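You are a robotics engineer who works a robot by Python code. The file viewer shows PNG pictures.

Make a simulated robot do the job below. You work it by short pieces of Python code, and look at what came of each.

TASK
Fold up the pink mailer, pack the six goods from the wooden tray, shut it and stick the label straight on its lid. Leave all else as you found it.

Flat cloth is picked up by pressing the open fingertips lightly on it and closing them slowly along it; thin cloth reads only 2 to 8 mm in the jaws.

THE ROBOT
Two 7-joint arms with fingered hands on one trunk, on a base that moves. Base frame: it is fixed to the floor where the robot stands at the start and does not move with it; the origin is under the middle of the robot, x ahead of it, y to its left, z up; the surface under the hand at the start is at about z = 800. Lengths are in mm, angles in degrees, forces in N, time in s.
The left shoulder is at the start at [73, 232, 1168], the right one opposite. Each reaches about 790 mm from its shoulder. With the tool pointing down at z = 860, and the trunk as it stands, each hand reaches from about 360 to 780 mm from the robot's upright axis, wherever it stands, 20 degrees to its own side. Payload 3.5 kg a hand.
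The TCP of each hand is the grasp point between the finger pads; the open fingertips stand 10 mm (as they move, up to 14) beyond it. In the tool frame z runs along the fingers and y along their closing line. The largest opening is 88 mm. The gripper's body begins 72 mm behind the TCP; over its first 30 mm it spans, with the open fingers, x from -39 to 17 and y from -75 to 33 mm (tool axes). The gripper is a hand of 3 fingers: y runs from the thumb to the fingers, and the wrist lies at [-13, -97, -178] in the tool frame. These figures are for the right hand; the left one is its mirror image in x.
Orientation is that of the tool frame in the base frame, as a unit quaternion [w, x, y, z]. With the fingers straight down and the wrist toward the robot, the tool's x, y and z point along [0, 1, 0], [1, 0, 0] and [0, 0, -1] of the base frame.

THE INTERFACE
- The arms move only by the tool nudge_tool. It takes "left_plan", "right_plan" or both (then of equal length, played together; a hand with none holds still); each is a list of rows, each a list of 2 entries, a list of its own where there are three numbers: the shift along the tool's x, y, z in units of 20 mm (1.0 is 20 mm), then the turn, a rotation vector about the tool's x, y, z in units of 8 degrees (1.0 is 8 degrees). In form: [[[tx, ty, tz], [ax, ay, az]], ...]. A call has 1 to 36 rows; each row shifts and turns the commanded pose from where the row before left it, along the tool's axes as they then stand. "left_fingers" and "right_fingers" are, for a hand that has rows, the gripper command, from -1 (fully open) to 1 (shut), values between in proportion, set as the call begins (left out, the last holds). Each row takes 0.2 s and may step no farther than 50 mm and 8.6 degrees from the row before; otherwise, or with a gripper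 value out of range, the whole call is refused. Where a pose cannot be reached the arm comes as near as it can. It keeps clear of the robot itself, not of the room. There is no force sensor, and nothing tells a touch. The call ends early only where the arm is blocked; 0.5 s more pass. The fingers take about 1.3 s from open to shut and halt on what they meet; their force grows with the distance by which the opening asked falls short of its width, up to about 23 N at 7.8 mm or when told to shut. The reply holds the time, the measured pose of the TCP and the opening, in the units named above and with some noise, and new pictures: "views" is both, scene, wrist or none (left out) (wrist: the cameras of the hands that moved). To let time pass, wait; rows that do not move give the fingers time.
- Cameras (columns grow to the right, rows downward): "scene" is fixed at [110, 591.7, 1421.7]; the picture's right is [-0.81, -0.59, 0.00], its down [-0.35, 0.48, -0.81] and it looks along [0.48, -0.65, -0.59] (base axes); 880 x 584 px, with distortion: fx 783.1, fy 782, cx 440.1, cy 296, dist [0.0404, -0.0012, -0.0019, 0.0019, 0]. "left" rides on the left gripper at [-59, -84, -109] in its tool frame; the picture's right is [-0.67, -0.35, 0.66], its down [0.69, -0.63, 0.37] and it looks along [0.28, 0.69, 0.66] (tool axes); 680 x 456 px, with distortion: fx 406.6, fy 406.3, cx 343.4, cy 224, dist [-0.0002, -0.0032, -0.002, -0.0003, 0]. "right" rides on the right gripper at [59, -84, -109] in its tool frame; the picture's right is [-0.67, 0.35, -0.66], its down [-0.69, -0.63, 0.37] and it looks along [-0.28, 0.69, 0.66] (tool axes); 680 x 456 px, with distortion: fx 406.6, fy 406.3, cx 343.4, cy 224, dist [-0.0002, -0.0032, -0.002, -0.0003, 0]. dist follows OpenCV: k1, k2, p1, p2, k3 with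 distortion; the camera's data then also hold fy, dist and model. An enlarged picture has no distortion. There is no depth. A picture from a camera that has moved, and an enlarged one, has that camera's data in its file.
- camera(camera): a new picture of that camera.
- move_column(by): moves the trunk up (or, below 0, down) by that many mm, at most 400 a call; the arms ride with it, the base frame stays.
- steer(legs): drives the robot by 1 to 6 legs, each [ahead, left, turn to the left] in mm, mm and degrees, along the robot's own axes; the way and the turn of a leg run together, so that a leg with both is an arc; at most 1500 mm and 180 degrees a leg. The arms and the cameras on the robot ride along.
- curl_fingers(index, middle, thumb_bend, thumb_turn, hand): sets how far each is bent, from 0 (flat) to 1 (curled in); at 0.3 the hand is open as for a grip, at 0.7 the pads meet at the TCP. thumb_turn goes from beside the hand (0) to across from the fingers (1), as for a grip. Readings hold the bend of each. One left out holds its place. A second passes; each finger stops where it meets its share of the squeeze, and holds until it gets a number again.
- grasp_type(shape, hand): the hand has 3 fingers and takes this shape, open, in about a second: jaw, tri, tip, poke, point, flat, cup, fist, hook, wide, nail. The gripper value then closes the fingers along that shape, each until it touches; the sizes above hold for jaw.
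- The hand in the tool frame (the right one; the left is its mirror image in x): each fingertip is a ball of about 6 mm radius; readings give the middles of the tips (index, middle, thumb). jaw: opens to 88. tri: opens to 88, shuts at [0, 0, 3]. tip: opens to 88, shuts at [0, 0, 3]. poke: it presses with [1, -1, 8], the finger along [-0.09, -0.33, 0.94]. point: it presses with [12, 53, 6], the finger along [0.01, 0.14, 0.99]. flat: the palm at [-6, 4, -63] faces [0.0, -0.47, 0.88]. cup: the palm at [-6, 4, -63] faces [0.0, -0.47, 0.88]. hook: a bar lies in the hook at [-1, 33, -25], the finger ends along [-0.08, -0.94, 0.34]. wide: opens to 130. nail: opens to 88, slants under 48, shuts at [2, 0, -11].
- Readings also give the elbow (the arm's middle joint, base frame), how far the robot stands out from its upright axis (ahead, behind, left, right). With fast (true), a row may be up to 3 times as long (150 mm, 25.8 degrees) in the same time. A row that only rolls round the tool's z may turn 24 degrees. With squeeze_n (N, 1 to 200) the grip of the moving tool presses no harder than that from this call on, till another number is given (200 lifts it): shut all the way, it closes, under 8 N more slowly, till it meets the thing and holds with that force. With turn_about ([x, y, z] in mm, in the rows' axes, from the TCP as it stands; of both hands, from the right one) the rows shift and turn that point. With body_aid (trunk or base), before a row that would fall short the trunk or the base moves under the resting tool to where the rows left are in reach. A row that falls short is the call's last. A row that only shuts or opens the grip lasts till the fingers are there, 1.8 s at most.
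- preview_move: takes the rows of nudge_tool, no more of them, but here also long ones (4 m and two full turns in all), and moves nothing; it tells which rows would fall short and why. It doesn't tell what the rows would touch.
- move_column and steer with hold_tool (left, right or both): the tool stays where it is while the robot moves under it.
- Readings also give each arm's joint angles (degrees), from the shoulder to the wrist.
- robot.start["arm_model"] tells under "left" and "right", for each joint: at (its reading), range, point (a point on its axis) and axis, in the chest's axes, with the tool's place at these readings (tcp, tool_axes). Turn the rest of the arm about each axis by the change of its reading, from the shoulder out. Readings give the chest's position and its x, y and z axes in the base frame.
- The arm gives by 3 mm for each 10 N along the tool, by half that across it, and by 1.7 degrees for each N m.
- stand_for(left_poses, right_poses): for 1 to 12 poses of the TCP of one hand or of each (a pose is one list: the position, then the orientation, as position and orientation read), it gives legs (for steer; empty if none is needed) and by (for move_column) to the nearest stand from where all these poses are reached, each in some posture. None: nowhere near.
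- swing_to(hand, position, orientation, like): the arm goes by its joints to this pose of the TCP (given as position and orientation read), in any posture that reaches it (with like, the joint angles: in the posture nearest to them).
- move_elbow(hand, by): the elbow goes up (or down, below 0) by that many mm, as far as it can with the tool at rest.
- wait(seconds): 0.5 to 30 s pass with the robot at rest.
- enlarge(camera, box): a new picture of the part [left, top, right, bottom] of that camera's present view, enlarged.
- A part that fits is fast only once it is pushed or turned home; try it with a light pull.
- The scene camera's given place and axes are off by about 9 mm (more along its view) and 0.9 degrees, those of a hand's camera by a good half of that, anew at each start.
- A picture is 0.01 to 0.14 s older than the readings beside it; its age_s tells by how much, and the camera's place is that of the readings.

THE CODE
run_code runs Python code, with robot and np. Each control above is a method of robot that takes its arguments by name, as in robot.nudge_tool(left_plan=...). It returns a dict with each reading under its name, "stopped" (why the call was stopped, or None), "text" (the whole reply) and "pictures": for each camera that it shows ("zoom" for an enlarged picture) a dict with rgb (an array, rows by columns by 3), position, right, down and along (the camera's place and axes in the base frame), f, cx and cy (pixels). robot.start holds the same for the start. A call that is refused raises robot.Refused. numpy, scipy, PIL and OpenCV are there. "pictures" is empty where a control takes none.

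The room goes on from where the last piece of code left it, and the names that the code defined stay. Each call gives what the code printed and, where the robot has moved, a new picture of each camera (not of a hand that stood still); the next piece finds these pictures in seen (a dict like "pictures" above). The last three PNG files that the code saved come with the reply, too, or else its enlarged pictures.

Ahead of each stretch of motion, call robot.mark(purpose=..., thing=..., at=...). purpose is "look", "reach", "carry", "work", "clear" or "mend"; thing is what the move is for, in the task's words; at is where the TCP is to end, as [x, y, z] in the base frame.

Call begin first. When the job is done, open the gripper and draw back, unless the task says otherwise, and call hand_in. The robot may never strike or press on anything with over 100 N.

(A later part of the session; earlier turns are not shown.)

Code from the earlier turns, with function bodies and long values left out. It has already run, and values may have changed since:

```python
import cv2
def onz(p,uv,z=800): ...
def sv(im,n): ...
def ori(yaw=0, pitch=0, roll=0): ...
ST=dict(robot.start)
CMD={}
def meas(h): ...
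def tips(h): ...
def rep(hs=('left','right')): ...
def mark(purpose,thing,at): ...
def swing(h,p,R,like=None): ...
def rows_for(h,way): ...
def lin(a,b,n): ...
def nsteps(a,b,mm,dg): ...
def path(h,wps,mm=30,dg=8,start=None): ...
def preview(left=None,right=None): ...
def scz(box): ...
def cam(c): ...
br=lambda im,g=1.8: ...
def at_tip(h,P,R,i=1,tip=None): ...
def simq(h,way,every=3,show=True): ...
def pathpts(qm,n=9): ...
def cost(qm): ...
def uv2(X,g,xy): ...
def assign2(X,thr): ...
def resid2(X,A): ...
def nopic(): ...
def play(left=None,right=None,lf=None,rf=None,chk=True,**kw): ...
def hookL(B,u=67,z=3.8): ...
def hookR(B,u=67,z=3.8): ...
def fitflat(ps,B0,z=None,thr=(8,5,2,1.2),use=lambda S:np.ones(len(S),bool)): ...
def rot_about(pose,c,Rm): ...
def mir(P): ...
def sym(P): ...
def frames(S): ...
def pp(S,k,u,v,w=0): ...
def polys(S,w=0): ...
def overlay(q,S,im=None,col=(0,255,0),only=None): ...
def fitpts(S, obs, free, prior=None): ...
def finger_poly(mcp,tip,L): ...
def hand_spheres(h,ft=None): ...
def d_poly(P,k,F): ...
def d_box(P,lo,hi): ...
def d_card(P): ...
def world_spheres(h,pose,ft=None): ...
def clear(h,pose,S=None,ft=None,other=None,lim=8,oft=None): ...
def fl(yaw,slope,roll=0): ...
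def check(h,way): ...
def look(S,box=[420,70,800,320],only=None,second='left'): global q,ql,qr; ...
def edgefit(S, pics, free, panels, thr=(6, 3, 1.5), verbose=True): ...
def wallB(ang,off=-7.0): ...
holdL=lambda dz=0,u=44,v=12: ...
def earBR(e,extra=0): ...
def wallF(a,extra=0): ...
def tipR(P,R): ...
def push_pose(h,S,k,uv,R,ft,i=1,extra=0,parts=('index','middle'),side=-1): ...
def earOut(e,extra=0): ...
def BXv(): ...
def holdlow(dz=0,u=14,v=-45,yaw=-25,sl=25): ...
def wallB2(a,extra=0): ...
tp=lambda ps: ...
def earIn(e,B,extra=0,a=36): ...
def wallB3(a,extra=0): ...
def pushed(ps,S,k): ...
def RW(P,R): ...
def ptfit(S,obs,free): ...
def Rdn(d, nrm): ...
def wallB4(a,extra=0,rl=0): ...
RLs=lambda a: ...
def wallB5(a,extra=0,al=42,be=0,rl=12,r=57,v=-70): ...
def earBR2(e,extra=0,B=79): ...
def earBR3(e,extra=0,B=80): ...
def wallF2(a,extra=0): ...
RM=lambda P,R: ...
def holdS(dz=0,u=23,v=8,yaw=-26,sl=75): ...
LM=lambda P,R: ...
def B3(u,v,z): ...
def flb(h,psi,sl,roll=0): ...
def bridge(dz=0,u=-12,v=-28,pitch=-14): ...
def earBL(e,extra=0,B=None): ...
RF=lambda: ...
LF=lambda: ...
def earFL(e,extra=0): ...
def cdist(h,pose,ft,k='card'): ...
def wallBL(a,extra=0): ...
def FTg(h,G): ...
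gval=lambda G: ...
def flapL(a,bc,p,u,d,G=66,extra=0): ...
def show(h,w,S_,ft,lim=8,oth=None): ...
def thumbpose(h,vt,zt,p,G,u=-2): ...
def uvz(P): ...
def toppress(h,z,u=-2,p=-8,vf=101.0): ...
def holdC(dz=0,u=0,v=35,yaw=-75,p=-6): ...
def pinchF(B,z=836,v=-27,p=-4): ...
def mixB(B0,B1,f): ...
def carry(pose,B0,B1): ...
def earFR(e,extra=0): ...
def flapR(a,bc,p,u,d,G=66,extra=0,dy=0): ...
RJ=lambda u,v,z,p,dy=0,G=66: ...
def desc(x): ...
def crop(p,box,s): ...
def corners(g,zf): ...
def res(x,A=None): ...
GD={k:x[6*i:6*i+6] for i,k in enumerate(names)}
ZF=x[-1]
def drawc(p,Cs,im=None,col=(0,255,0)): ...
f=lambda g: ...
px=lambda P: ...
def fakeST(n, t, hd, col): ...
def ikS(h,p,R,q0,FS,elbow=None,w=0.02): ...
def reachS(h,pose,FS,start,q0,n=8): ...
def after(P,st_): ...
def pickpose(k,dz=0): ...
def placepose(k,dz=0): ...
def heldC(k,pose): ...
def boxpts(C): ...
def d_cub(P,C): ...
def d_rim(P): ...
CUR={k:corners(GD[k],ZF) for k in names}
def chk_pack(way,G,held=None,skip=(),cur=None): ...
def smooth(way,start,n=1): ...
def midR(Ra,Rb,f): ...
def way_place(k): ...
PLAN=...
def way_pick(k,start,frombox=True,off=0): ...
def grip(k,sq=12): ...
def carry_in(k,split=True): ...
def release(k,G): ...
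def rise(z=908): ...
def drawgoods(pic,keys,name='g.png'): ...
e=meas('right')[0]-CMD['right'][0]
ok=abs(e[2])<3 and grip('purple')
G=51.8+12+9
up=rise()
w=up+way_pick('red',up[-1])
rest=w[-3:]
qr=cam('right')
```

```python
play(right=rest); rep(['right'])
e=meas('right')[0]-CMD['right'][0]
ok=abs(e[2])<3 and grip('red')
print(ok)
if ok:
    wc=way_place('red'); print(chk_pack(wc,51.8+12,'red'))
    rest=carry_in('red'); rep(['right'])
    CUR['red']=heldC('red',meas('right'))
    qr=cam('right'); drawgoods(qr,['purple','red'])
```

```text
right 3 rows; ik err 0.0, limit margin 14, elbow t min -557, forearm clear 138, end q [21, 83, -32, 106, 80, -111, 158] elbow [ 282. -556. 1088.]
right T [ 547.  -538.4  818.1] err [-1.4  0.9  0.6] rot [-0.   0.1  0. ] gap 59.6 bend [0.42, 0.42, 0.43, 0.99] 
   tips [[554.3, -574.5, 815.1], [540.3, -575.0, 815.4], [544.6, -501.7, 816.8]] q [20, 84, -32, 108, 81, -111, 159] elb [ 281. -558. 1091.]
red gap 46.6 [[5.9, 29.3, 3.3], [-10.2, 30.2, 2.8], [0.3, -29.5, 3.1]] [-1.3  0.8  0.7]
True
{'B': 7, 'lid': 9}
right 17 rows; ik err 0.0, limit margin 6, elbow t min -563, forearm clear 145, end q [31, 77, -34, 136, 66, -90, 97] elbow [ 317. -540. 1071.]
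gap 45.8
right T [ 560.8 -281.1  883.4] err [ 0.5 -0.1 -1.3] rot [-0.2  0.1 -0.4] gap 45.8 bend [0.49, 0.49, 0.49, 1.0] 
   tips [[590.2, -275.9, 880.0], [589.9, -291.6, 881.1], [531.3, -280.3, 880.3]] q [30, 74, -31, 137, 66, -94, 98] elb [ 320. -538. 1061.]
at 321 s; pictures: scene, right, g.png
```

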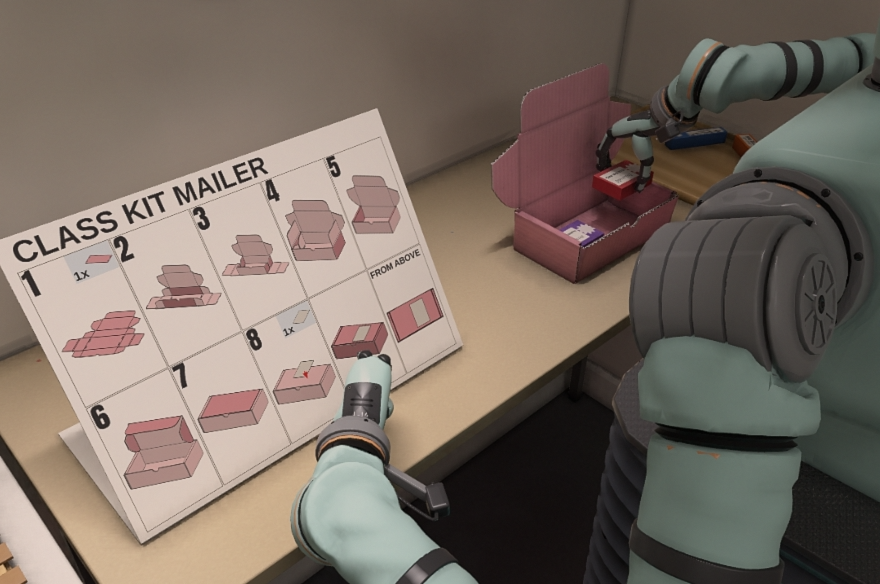

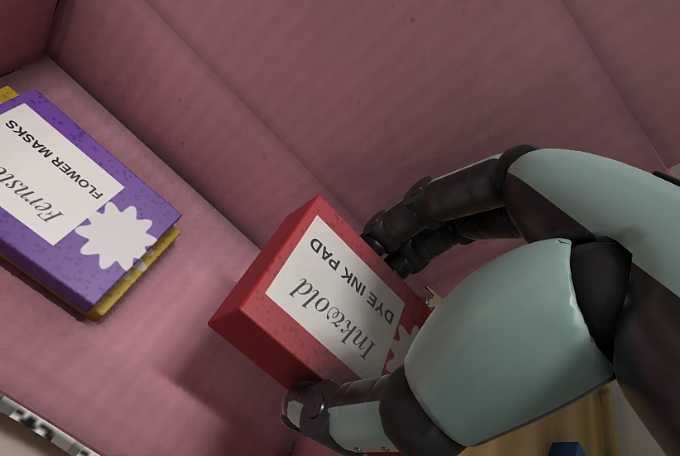

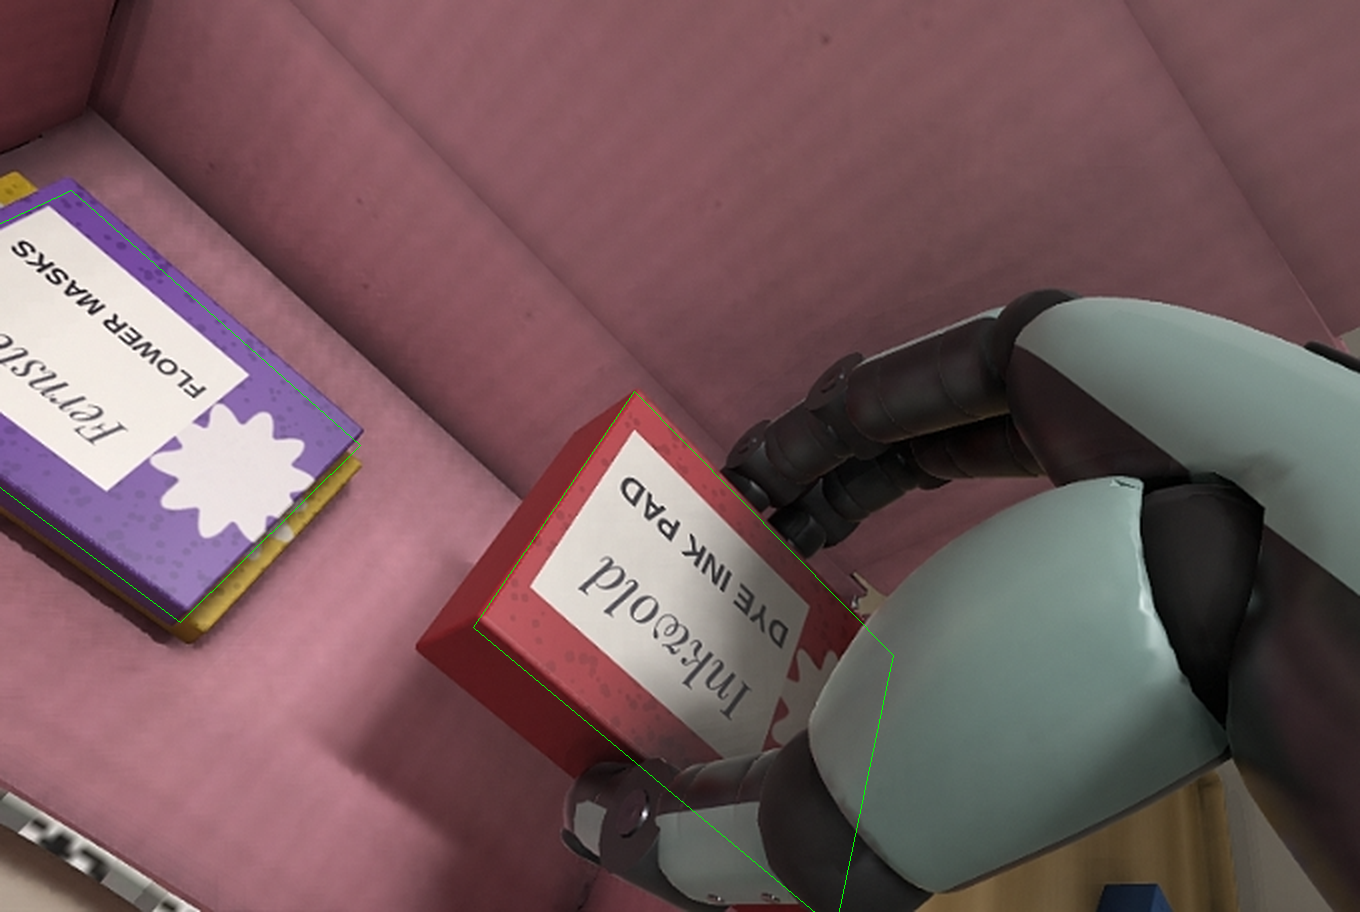

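```python
rest=[(p+[0,0,1.5],R) for p,R in rest]
play(right=rest); rep(['right'])
up=rise(); w=up+way_pick('green',up[-1],off=-5.85)[:-3]
g0=pickpose('green'); y=g0[1][:,1]; z=np.array([0,0,1.])
wr=[(g0[0]-5.85*y+z*d,g0[1]) for d in (18,11.5,9.5)]
wr2=[(g0[0]-o*y+z*d,g0[1]) for o,d in ((12,9.5),(19,9.5),(23,7),(23.85,3),(23.85,0))]
print(chk_pack(w+wr+wr2,74,None,skip=('yellow','purple','red','green')), check('right',w+wr+wr2))
print([x[0].round() for x in w])
```

```text
right 4 rows; ik err 0.0, limit margin 10, elbow t min -535, forearm clear 152, end q [23, 68, -36, 130, 51, -85, 92] elbow [ 301. -528. 1018.]
right T [ 560.  -281.7  815.1] err [-0.3 -0.6 -0.9] rot [-0.2 -0.1 -0.4] gap 45.8 bend [0.49, 0.49, 0.49, 1.0] 
   tips [[589.4, -276.4, 811.8], [589.7, -292.1, 811.8], [529.8, -282.1, 812.3]] q [23, 68, -36, 131, 51, -86, 93] elb [ 300. -530. 1014.]
right 22 rows; ik err 0.0, limit margin 6, elbow t min -564, forearm clear 120, end q [39, 67, -32, 68, 101, -54, -7] elbow [ 354. -514. 1043.]
{'rim': 2, 'B': 6, 'lid': 8} True
[array([ 560., -281.,  825.]), array([ 560., -281.,  848.]), array([ 560., -281.,  879.]), array([ 560., -281.,  908.]), array([ 557., -317.,  910.]), array([ 554., -353.,  912.]), array([ 551., -389.,  913.]), array([ 558., -418.,  912.]), array([ 586., -432.,  906.]), array([ 625., -439.,  896.]), array([ 663., -446.,  887.]), array([ 702., -453.,  877.]), array([ 740., -460.,  868.]), array([ 740., -460.,  848.])]
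at 322 s; pictures: scene, right
```

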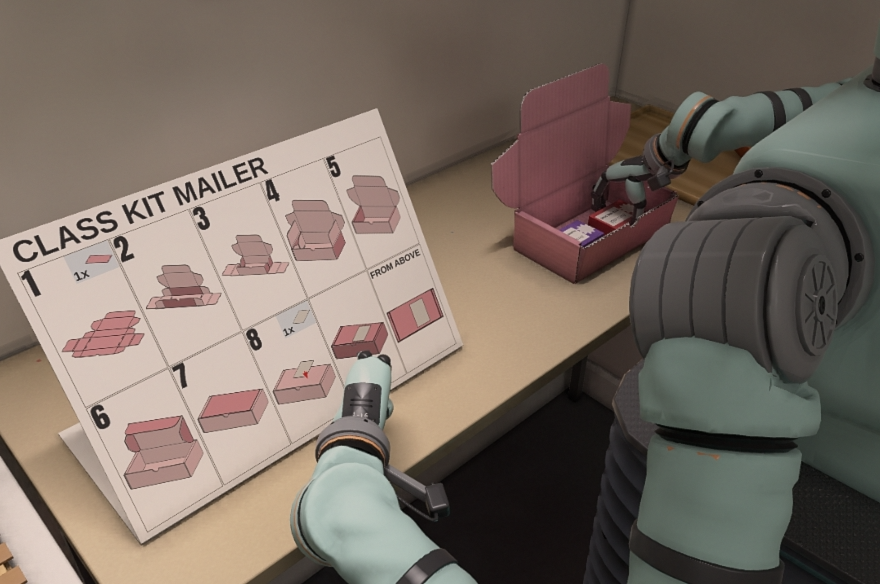

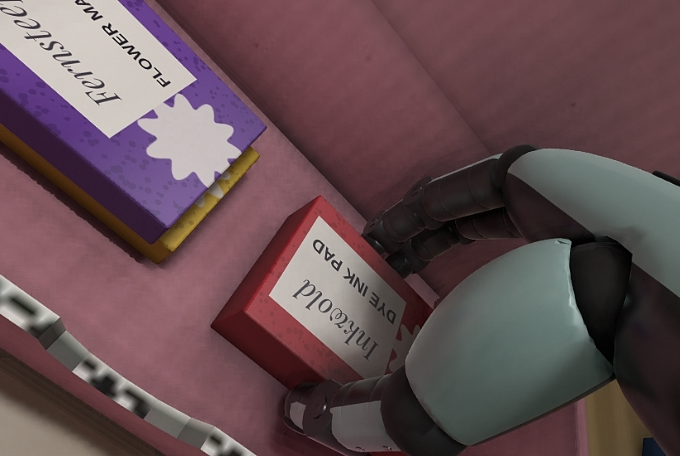

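```python
release('red',72)
mark('reach','green good',wr[-1][0])
play(right=w,rf=gval(75)); rep(['right'])
qr=cam('right'); drawgoods(qr,['green'])
```

```text
gap 60.0
right 14 rows; ik err 0.0, limit margin 6, elbow t min -564, forearm clear 150, end q [43, 68, -33, 68, 102, -58, -4] elbow [ 369. -510. 1057.]
right T [ 739.3 -461.1  849.3] err [-0.6 -1.4  1.3] rot [ 0.1 -0.2 -0.1] gap 62.7 bend [0.42, 0.41, 0.41, 0.99] 
   tips [[771.8, -443.3, 846.9], [778.3, -456.6, 846.0], [703.7, -475.2, 846.6]] q [38, 60, -14, 68, 93, -70, -2] elb [ 365. -497. 1020.]
at 327 s; pictures: scene, right, g.png
```

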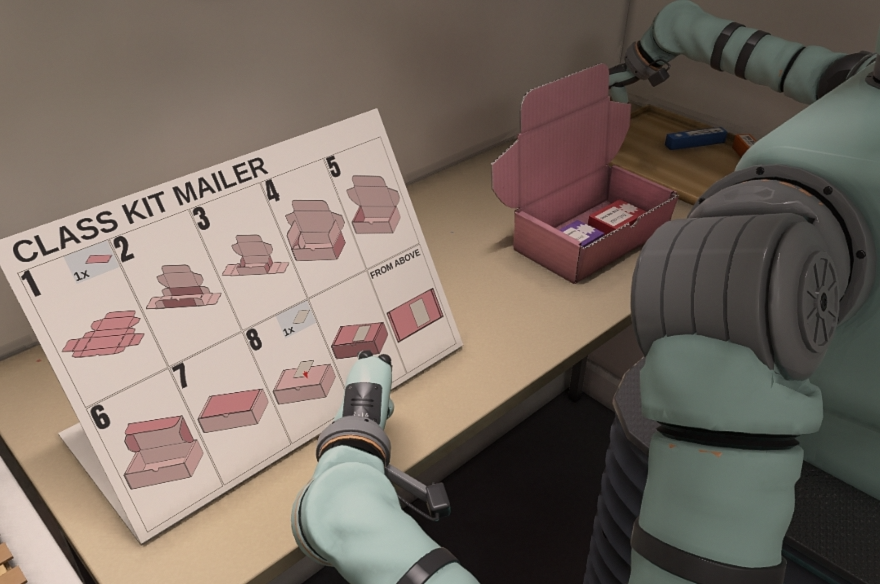

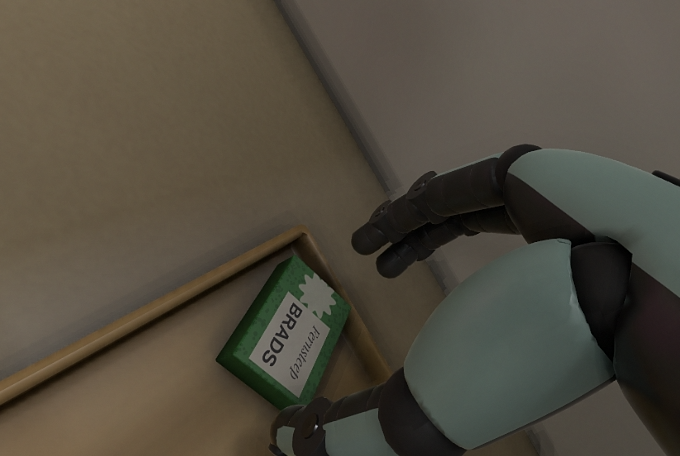

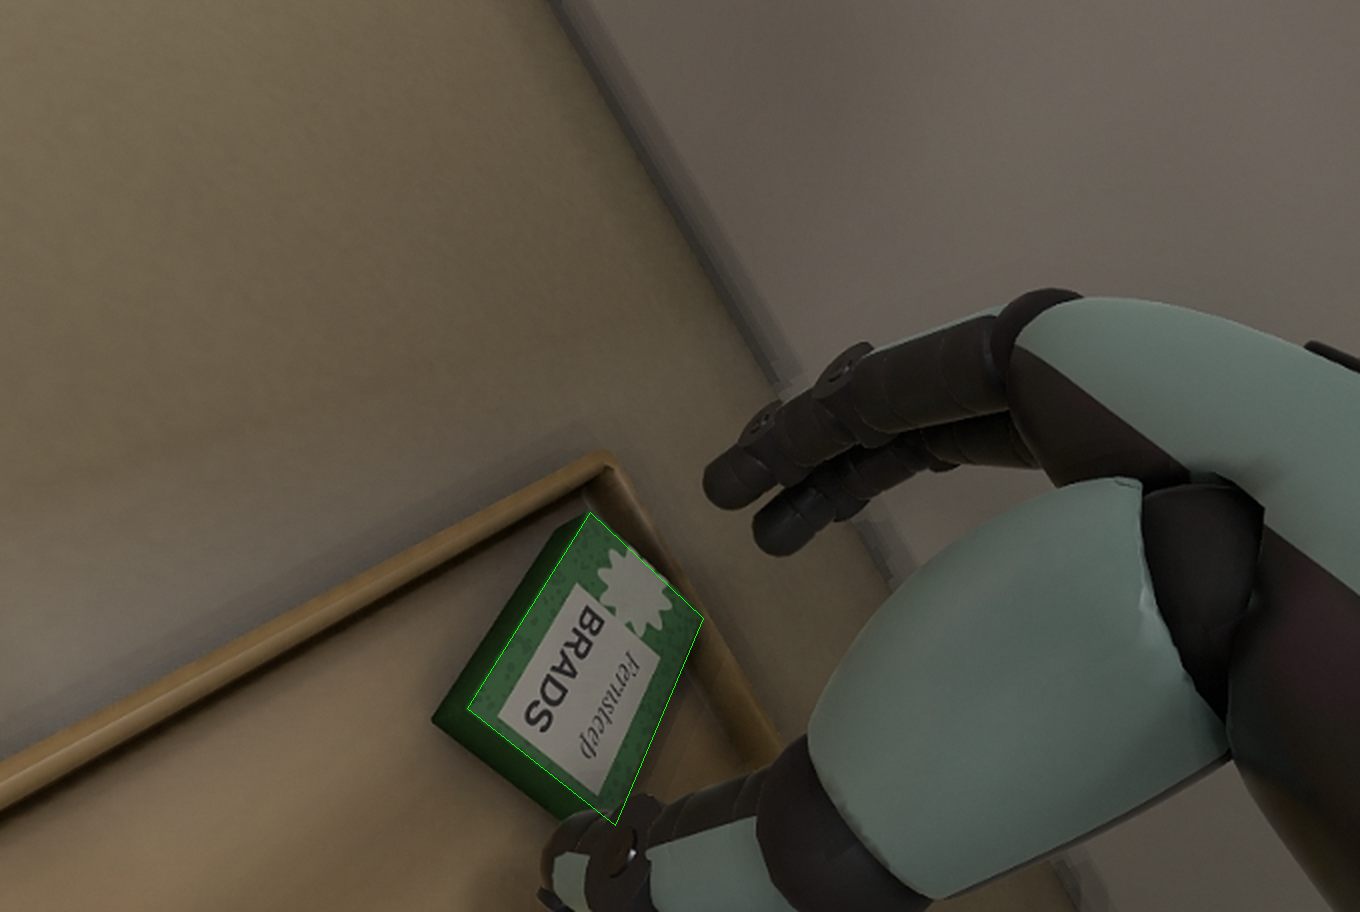

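```python
CMD['right']=(CMD['right'][0]+[-0.5,-1.0,1.3],CMD['right'][1])
mark('work','green good',wr2[-1][0])
play(right=wr+wr2); rep(['right'])
GD['green'][:2]-=23.85*y[:2]; CUR['green']=corners(GD['green'],ZF)
qr=cam('right'); drawgoods(qr,['green'])
```

```text
right 8 rows; ik err 0.0, limit margin 63, elbow t min -498, forearm clear 110, end q [34, 58, -14, 68, 92, -66, -6] elbow [ 351. -497. 1004.]
right T [ 725.4 -462.2  823.7] err [2.2 4.  7.7] rot [ 0.5 -1.6 -0.3] gap 64.7 bend [0.41, 0.38, 0.41, 0.99] 
   tips [[759.2, -443.3, 821.8], [767.8, -456.6, 822.1], [689.8, -476.2, 820.1]] q [33, 59, -13, 70, 91, -65, -5] elb [ 348. -500. 1005.]
at 329 s; pictures: scene, right, g.png
```

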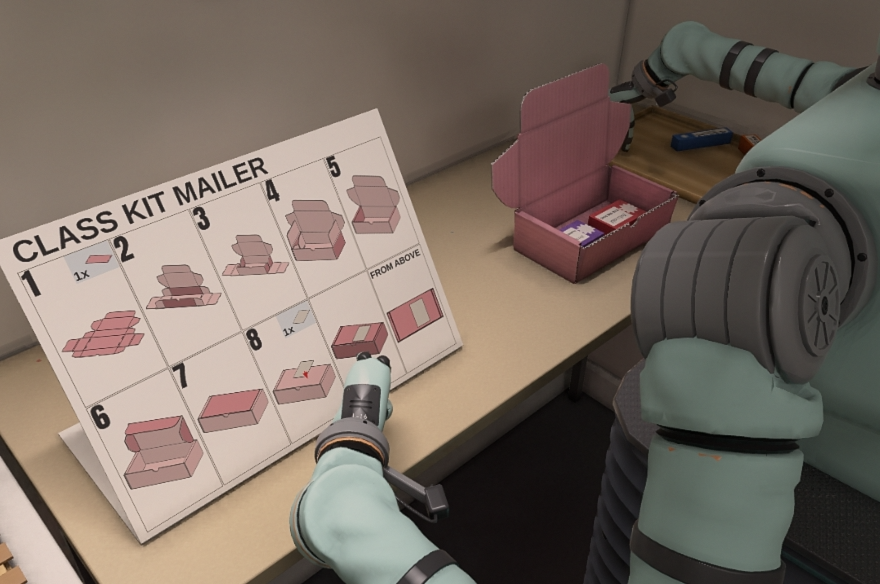

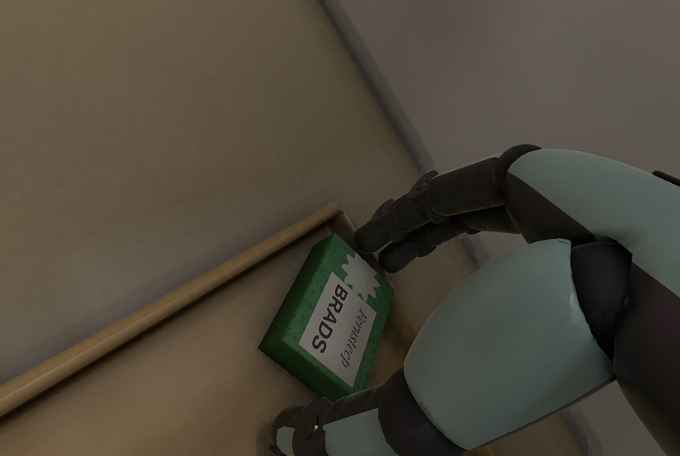

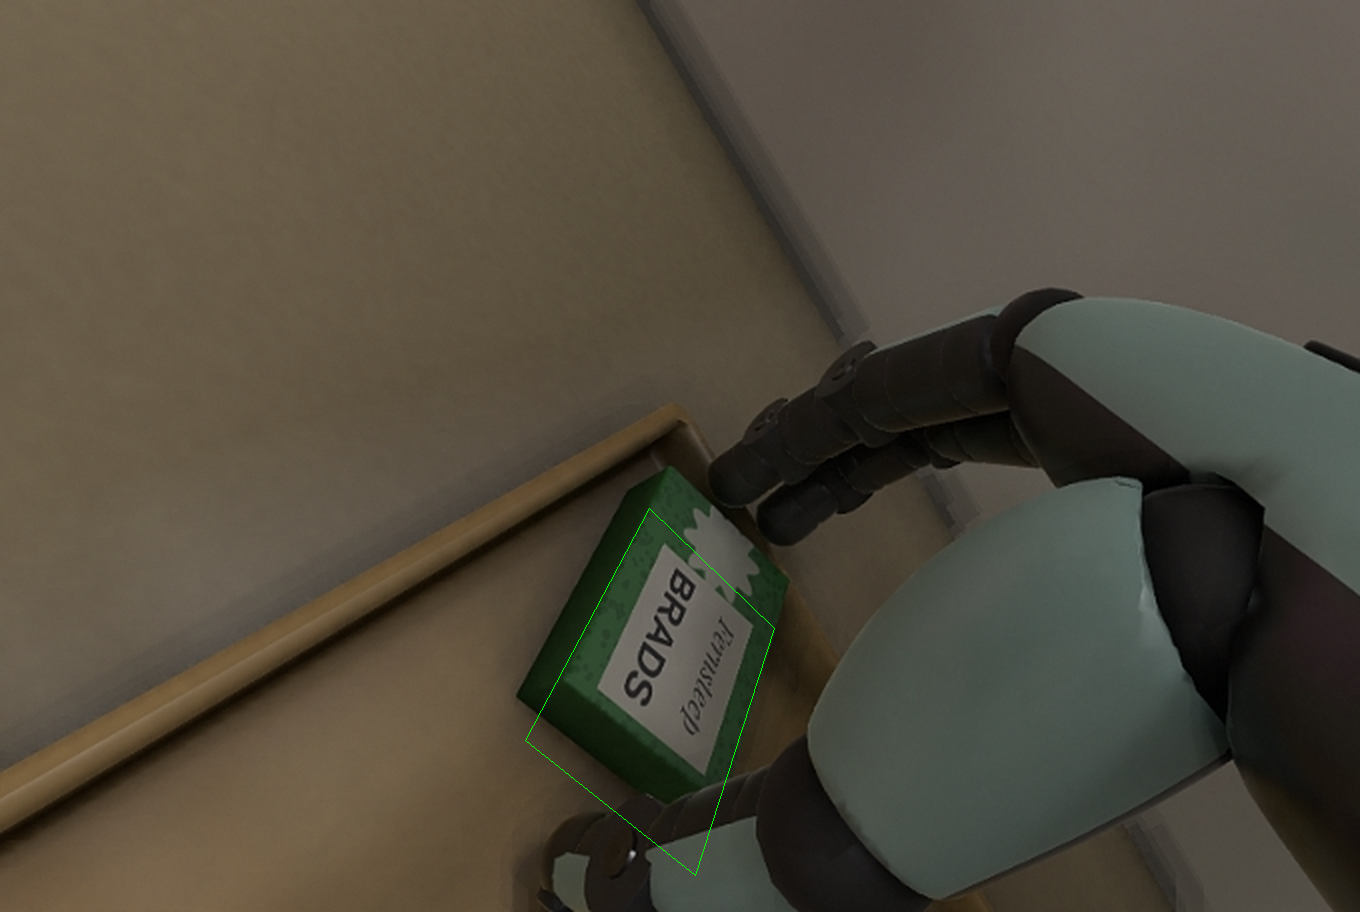

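```python
p=scz([600,90,790,215])
# green top corners in the hand picture (2x image coordinates)
for px in [(668,466),(788,580),(566,678),(706,777)]:
    print(onz(qr,(np.array(px)-0.5)/2,818.8).round(1))
print('rim',[onz(qr,(np.array(px)-0.5)/2,814).round(1) for px in [(678,412),(4,815),(340,610)]])
z_=robot.enlarge(camera='right',box=[280,160,460,320])
```

```text
[ 750.  -437.1  818.8]
[ 764.1 -469.9  818.8]
[ 705.6 -456.3  818.8]
[ 719.  -483.6  818.8]
rim [array([ 767.1, -428.5,  814. ]), array([ 645.7, -432.8,  814. ]), array([ 684. , -430.9,  814. ])]
at 329 s; pictures: 562_zoom.png, 563_zoom.png
```

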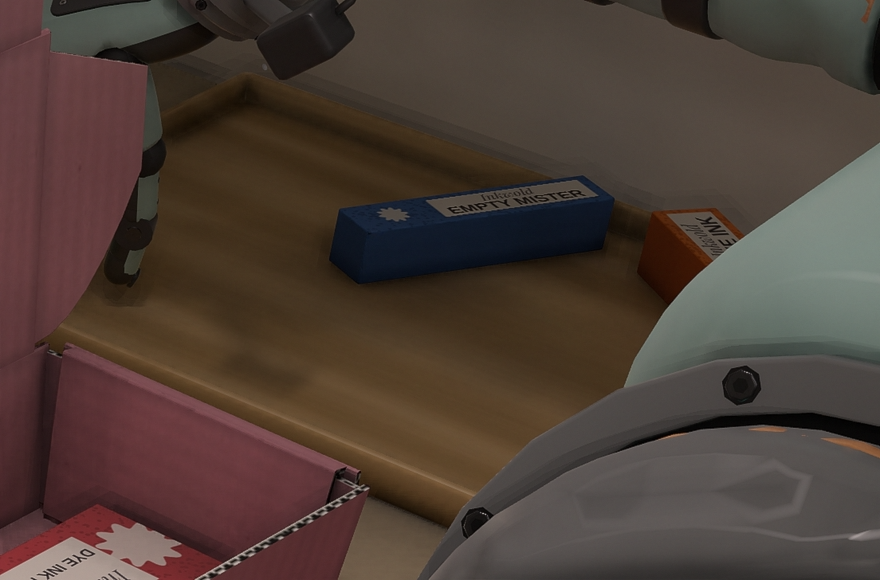

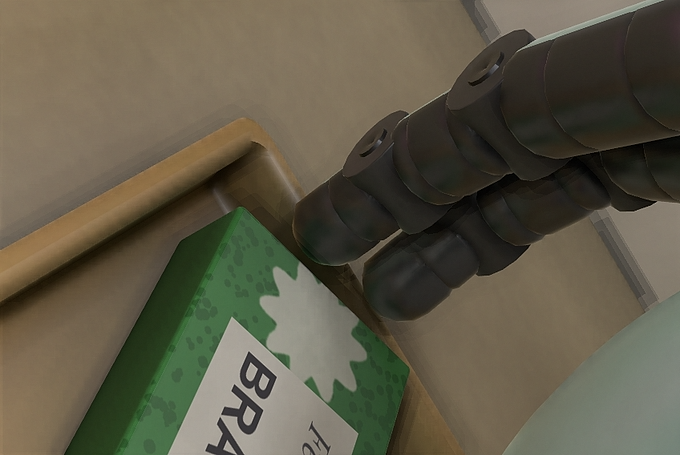

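```python
GD['green'][:3]=[734.9,-463.1,23.3]; CUR['green']=corners(GD['green'],ZF)
PLAN['green']=(23.3,)+PLAN['green'][1:]
g0=pickpose('green'); y=g0[1][:,1]; z=np.array([0,0,1.]); m=meas('right')
w=[(np.array([m[0][0]-0.5,m[0][1]-0.8,823.5]),CMD['right'][1]),(np.array([m[0][0]-0.7,m[0][1]-1.2,827.0]),CMD['right'][1]),
   (g0[0]-14*y+z*10.5+g0[1][:,0]*1.5,midR(CMD['right'][1],g0[1],0.5)),(g0[0]-20*y+z*10,g0[1]),(g0[0]-25*y+z*9.5,g0[1])]
mark('mend','green good',w[-1][0])
play(right=w); rep(['right'])
qr=cam('right'); drawgoods(qr,['green'])
```

```text
right 5 rows; ik err 0.0, limit margin 66, elbow t min -502, forearm clear 115, end q [32, 60, -12, 69, 95, -68, -8] elbow [ 341. -502. 1010.]
right T [ 711.8 -471.8  824.7] err [ 0.3  0.3 -0.8] rot [ 0.  -0.2 -0.4] gap 62.9 bend [0.42, 0.41, 0.41, 0.99] 
   tips [[743.8, -452.7, 821.8], [750.5, -465.3, 822.7], [676.7, -487.0, 822.1]] q [31, 61, -12, 72, 94, -67, -6] elb [ 340. -509. 1010.]
at 330 s; pictures: scene, right, g.png
```

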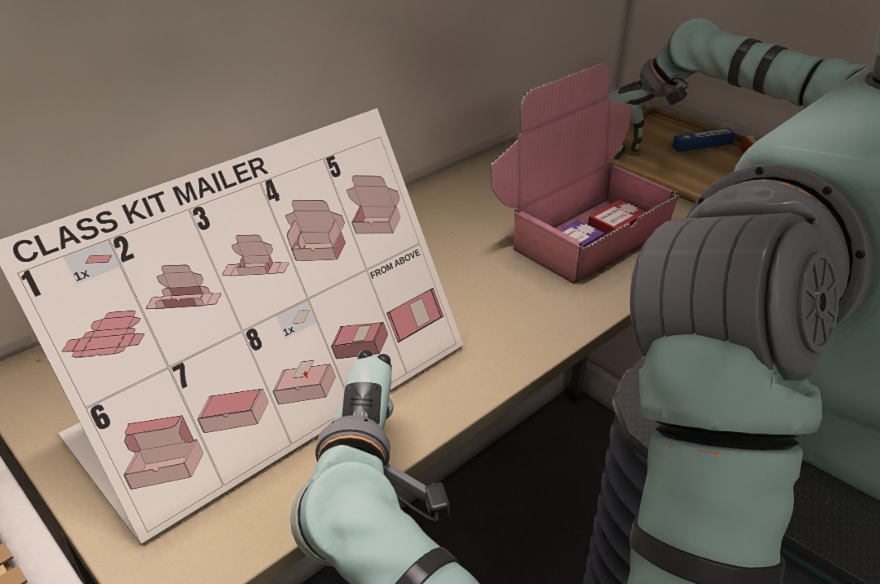

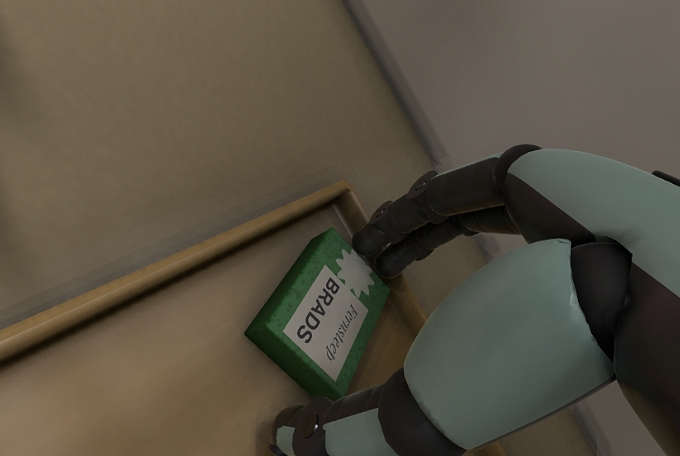

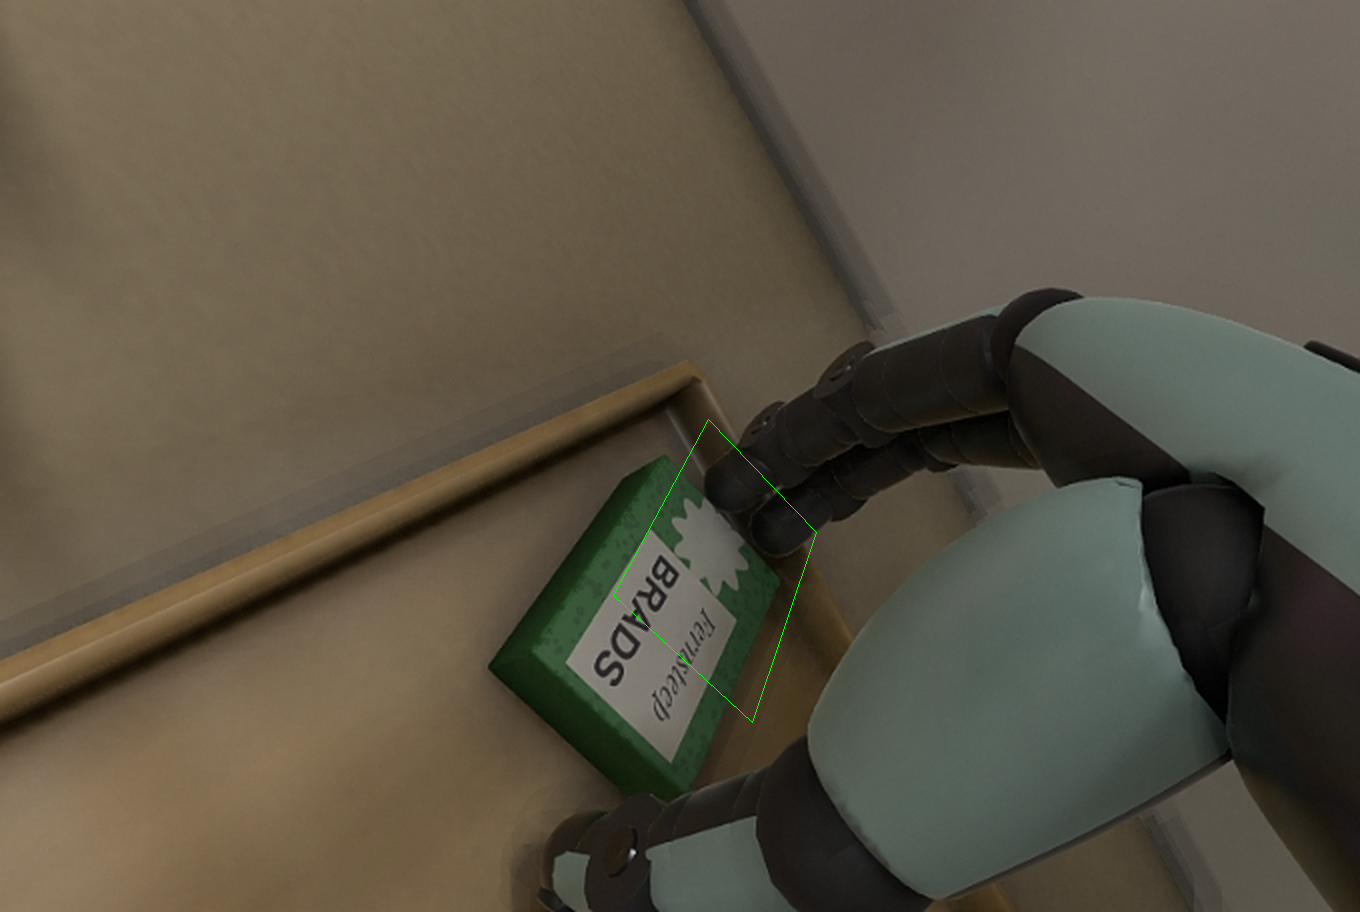

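```python
Q=np.array([onz(qr,(np.array(px)-0.5)/2,818.8) for px in [(666,455),(781,580),(535,649),(678,768)]]); print(Q.round(1))
print('rim',[onz(qr,(np.array(px)-0.5)/2,814).round(1) for px in [(690,372),(4,680),(340,525),(830,622)]])
print(RF().round(1), tips('right') )
```

```text
[[ 733.5 -439.7  818.8]
 [ 745.6 -472.7  818.8]
 [ 687.9 -456.5  818.8]
 [ 700.5 -485.   818.8]]
rim [array([ 758.4, -425.8,  814. ]), array([ 634.1, -429.2,  814. ]), array([ 673.2, -427.5,  814. ]), array([ 759.1, -488.2,  814. ])]
[[  5.1  36.9   3. ]
 [ -9.1  38.1   2.1]
 [ -0.3 -38.3   2.5]] [[ 743.83871061 -452.72620726  821.80222726]
 [ 750.47612703 -465.33615596  822.70991508]
 [ 676.68989499 -487.01034881  822.09239859]]
at 330 s; pictures: none, as the robot has not moved
```

```python
R1=ori(20.5,0); p0=CMD['right'][0].copy(); y=R1[:,1]; x=R1[:,0]
w=[(p0-a*y+b*x-z*d,R) for a,b,d,R in((5,1.5,0,midR(CMD['right'][1],R1,0.6)),(9,3,1.5,R1),(11.5,4.5,4.5,R1),(12.5,5.5,8.7,R1))]
mark('work','green good',w[-1][0])
play(right=w); rep(['right'])
qr=cam('right'); m=meas('right')[0]
GD['green'][:3]=[*(m+y*7.3-x)[:2],20.5]; CUR['green']=corners(GD['green'],ZF); drawgoods(qr,['green'])
```

```text
right 4 rows; ik err 0.0, limit margin 69, elbow t min -513, forearm clear 112, end q [28, 61, -12, 75, 92, -65, -2] elbow [ 325. -512. 1005.]
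right T [ 696.4 -470.2  815.3] err [-1.5  1.1 -1.5] rot [ 0.  -0.2 -0.2] gap 63.0 bend [0.42, 0.41, 0.41, 0.99] 
   tips [[729.2, -452.7, 812.4], [734.1, -465.7, 812.7], [660.6, -483.8, 812.7]] q [27, 62, -12, 77, 91, -64, -1] elb [ 322. -517. 1006.]
at 331 s; pictures: scene, right, g.png
```

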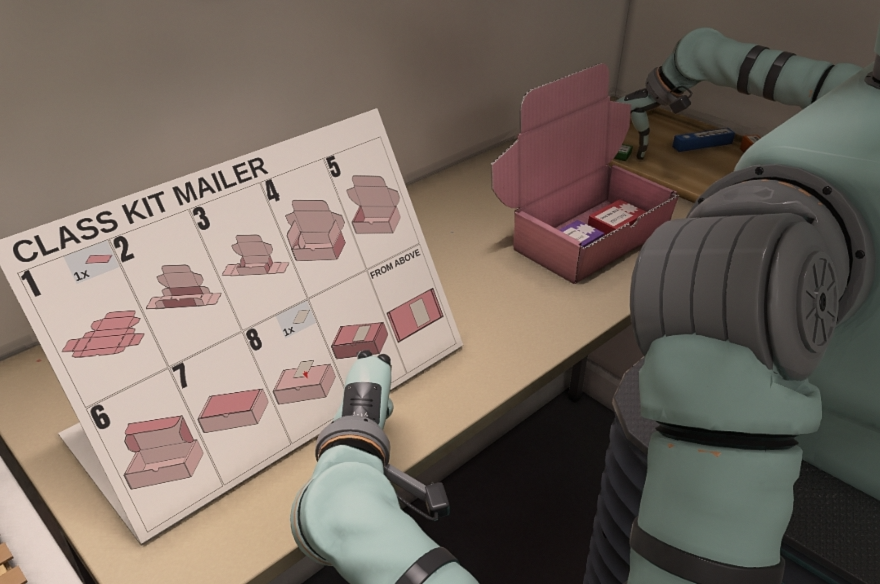

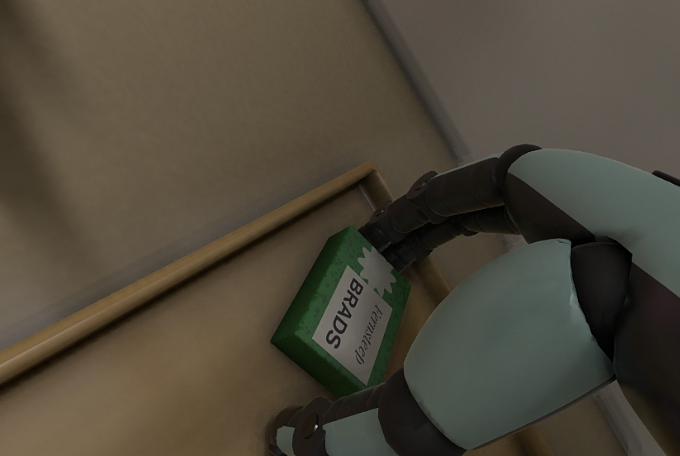

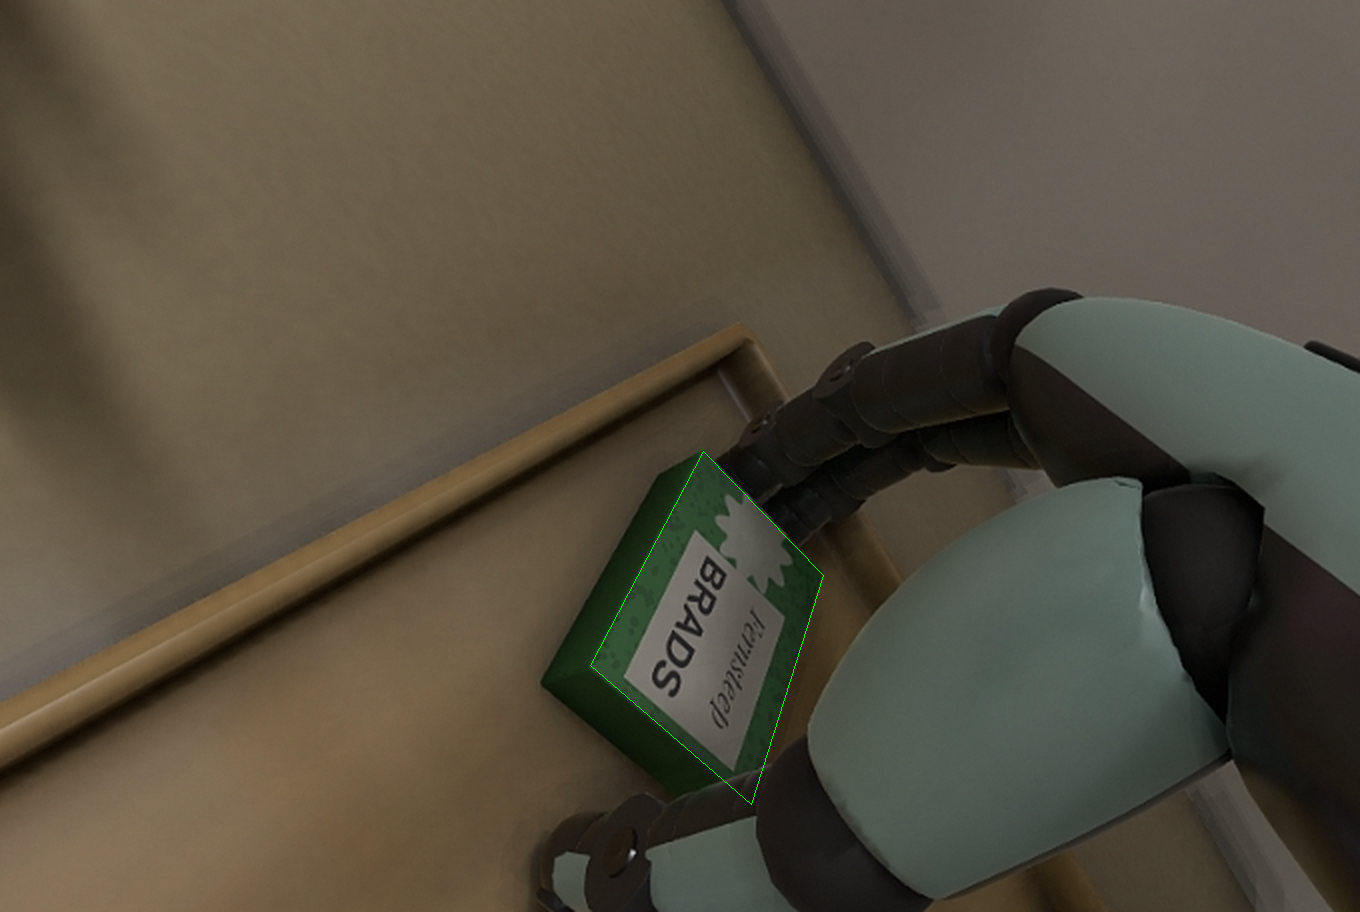

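```python
m=meas('right')[0]; CMD['right']=(m.copy(),CMD['right'][1])
GD['green'][:3]=[*(m-x)[:2],20.5]; PLAN['green']=(20.5,48.3,816.2)+PLAN['green'][3:]
play(right=[pickpose('green')],rf=1,squeeze_n=12,chk=False); print(ST['right_finger_gap'],RF().round(1).tolist()); rep(['right'])
if abs(ST['right_finger_gap']-43.3)<3:
    wc=way_place('green'); c=chk_pack(wc,48.3+12,'green'); print(c)
    if min([v for k,v in c.items() if k not in('h/red','red','rim')]+[9])>3:
        rest=carry_in('green'); rep(['right'])
        CUR['green']=heldC('green',meas('right'))
        qr=cam('right'); drawgoods(qr,['purple','red','green'])
```

```text
44.5 [[4.7, 27.2, 3.2], [-8.9, 28.6, 3.5], [-0.1, -30.3, 2.6]]
right T [ 696.4 -470.3  815.3] err [ 0.  -0.1 -0.9] rot [-0.1 -0.1 -0.2] gap 44.5 bend [0.51, 0.5, 0.49, 1.0] 
   tips [[720.3, -456.5, 812.1], [726.3, -468.8, 811.9], [668.0, -480.9, 812.7]] q [27, 62, -12, 77, 91, -64, -1] elb [ 322. -517. 1006.]
{'B': 10, 'lid': 10, 'red': 3, 'h/red': 0}
right 13 rows; ik err 0.0, limit margin 6, elbow t min -567, forearm clear 118, end q [26, 65, -23, 136, 69, -104, 94] elbow [ 315. -521. 1013.]
gap 42.9
right T [ 562.  -273.4  892.2] err [ 1.6 -3.3  2.8] rot [ 0.1  0.1 -0.1] gap 42.9 bend [0.52, 0.51, 0.52, 1.0] 
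   tips [[588.1, -269.2, 889.1], [589.7, -282.8, 889.1], [530.9, -273.3, 890.1]] q [30, 71, -27, 137, 70, -100, 97] elb [ 320. -531. 1043.]
at 336 s; pictures: scene, right, g.png
```

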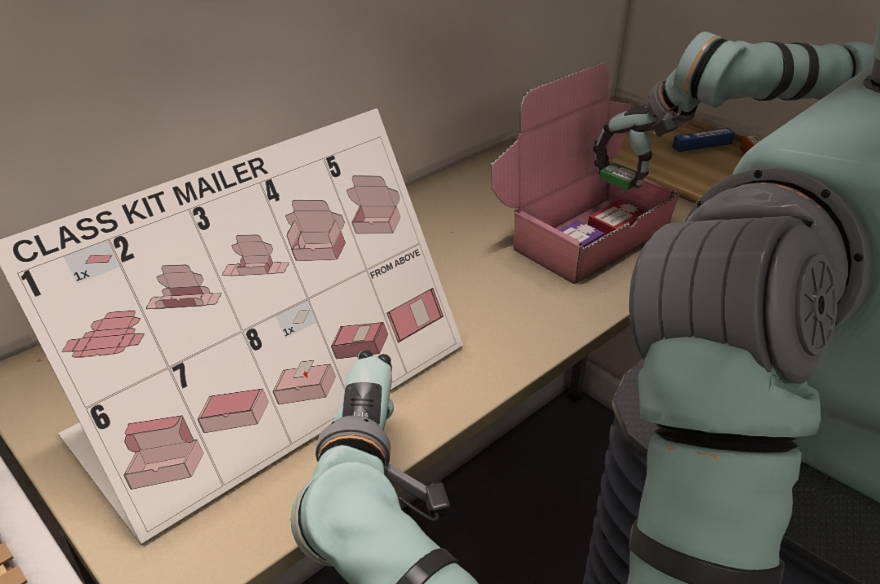

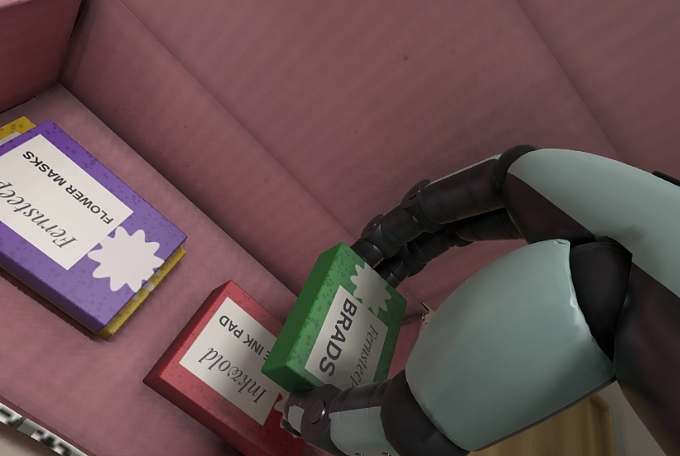

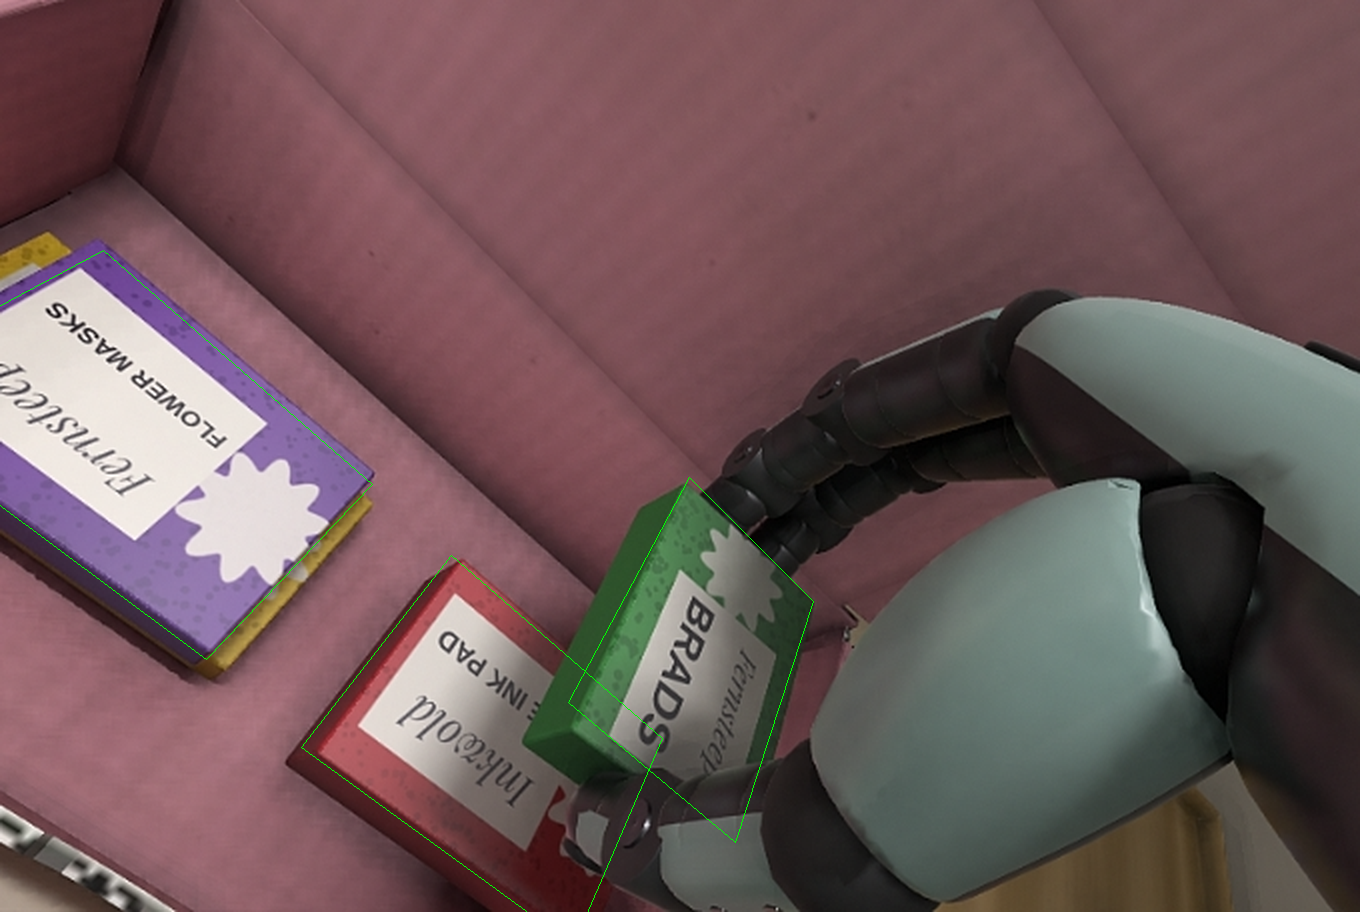

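```python
def resync(h='right'):
    CMD[h]=(meas(h)[0].copy(),CMD[h][1])
resync()
rest=[(p+[0,1.2,-0.9],R) for p,R in rest]
play(right=rest); rep(['right'])
p=scz([660,110,770,182]); 
im=drawc(p,[CUR['blue'],CUR['orange']]); cv2.imwrite('g.png',im[:,:,::-1])
```

```text
right 4 rows; ik err 0.0, limit margin 9, elbow t min -526, forearm clear 153, end q [24, 64, -33, 132, 55, -93, 93] elbow [ 306. -521. 1001.]
right T [ 560.  -263.8  831.7] err [-0.4  5.1  1.1] rot [ 0.  -0.3 -0. ] gap 43.3 bend [0.52, 0.51, 0.5, 1.0] 
   tips [[586.2, -259.6, 828.7], [587.8, -273.2, 828.9], [528.9, -263.7, 829.4]] q [24, 64, -33, 133, 55, -94, 94] elb [ 310. -521.  998.]
at 337 s; pictures: scene, right, g.png
```

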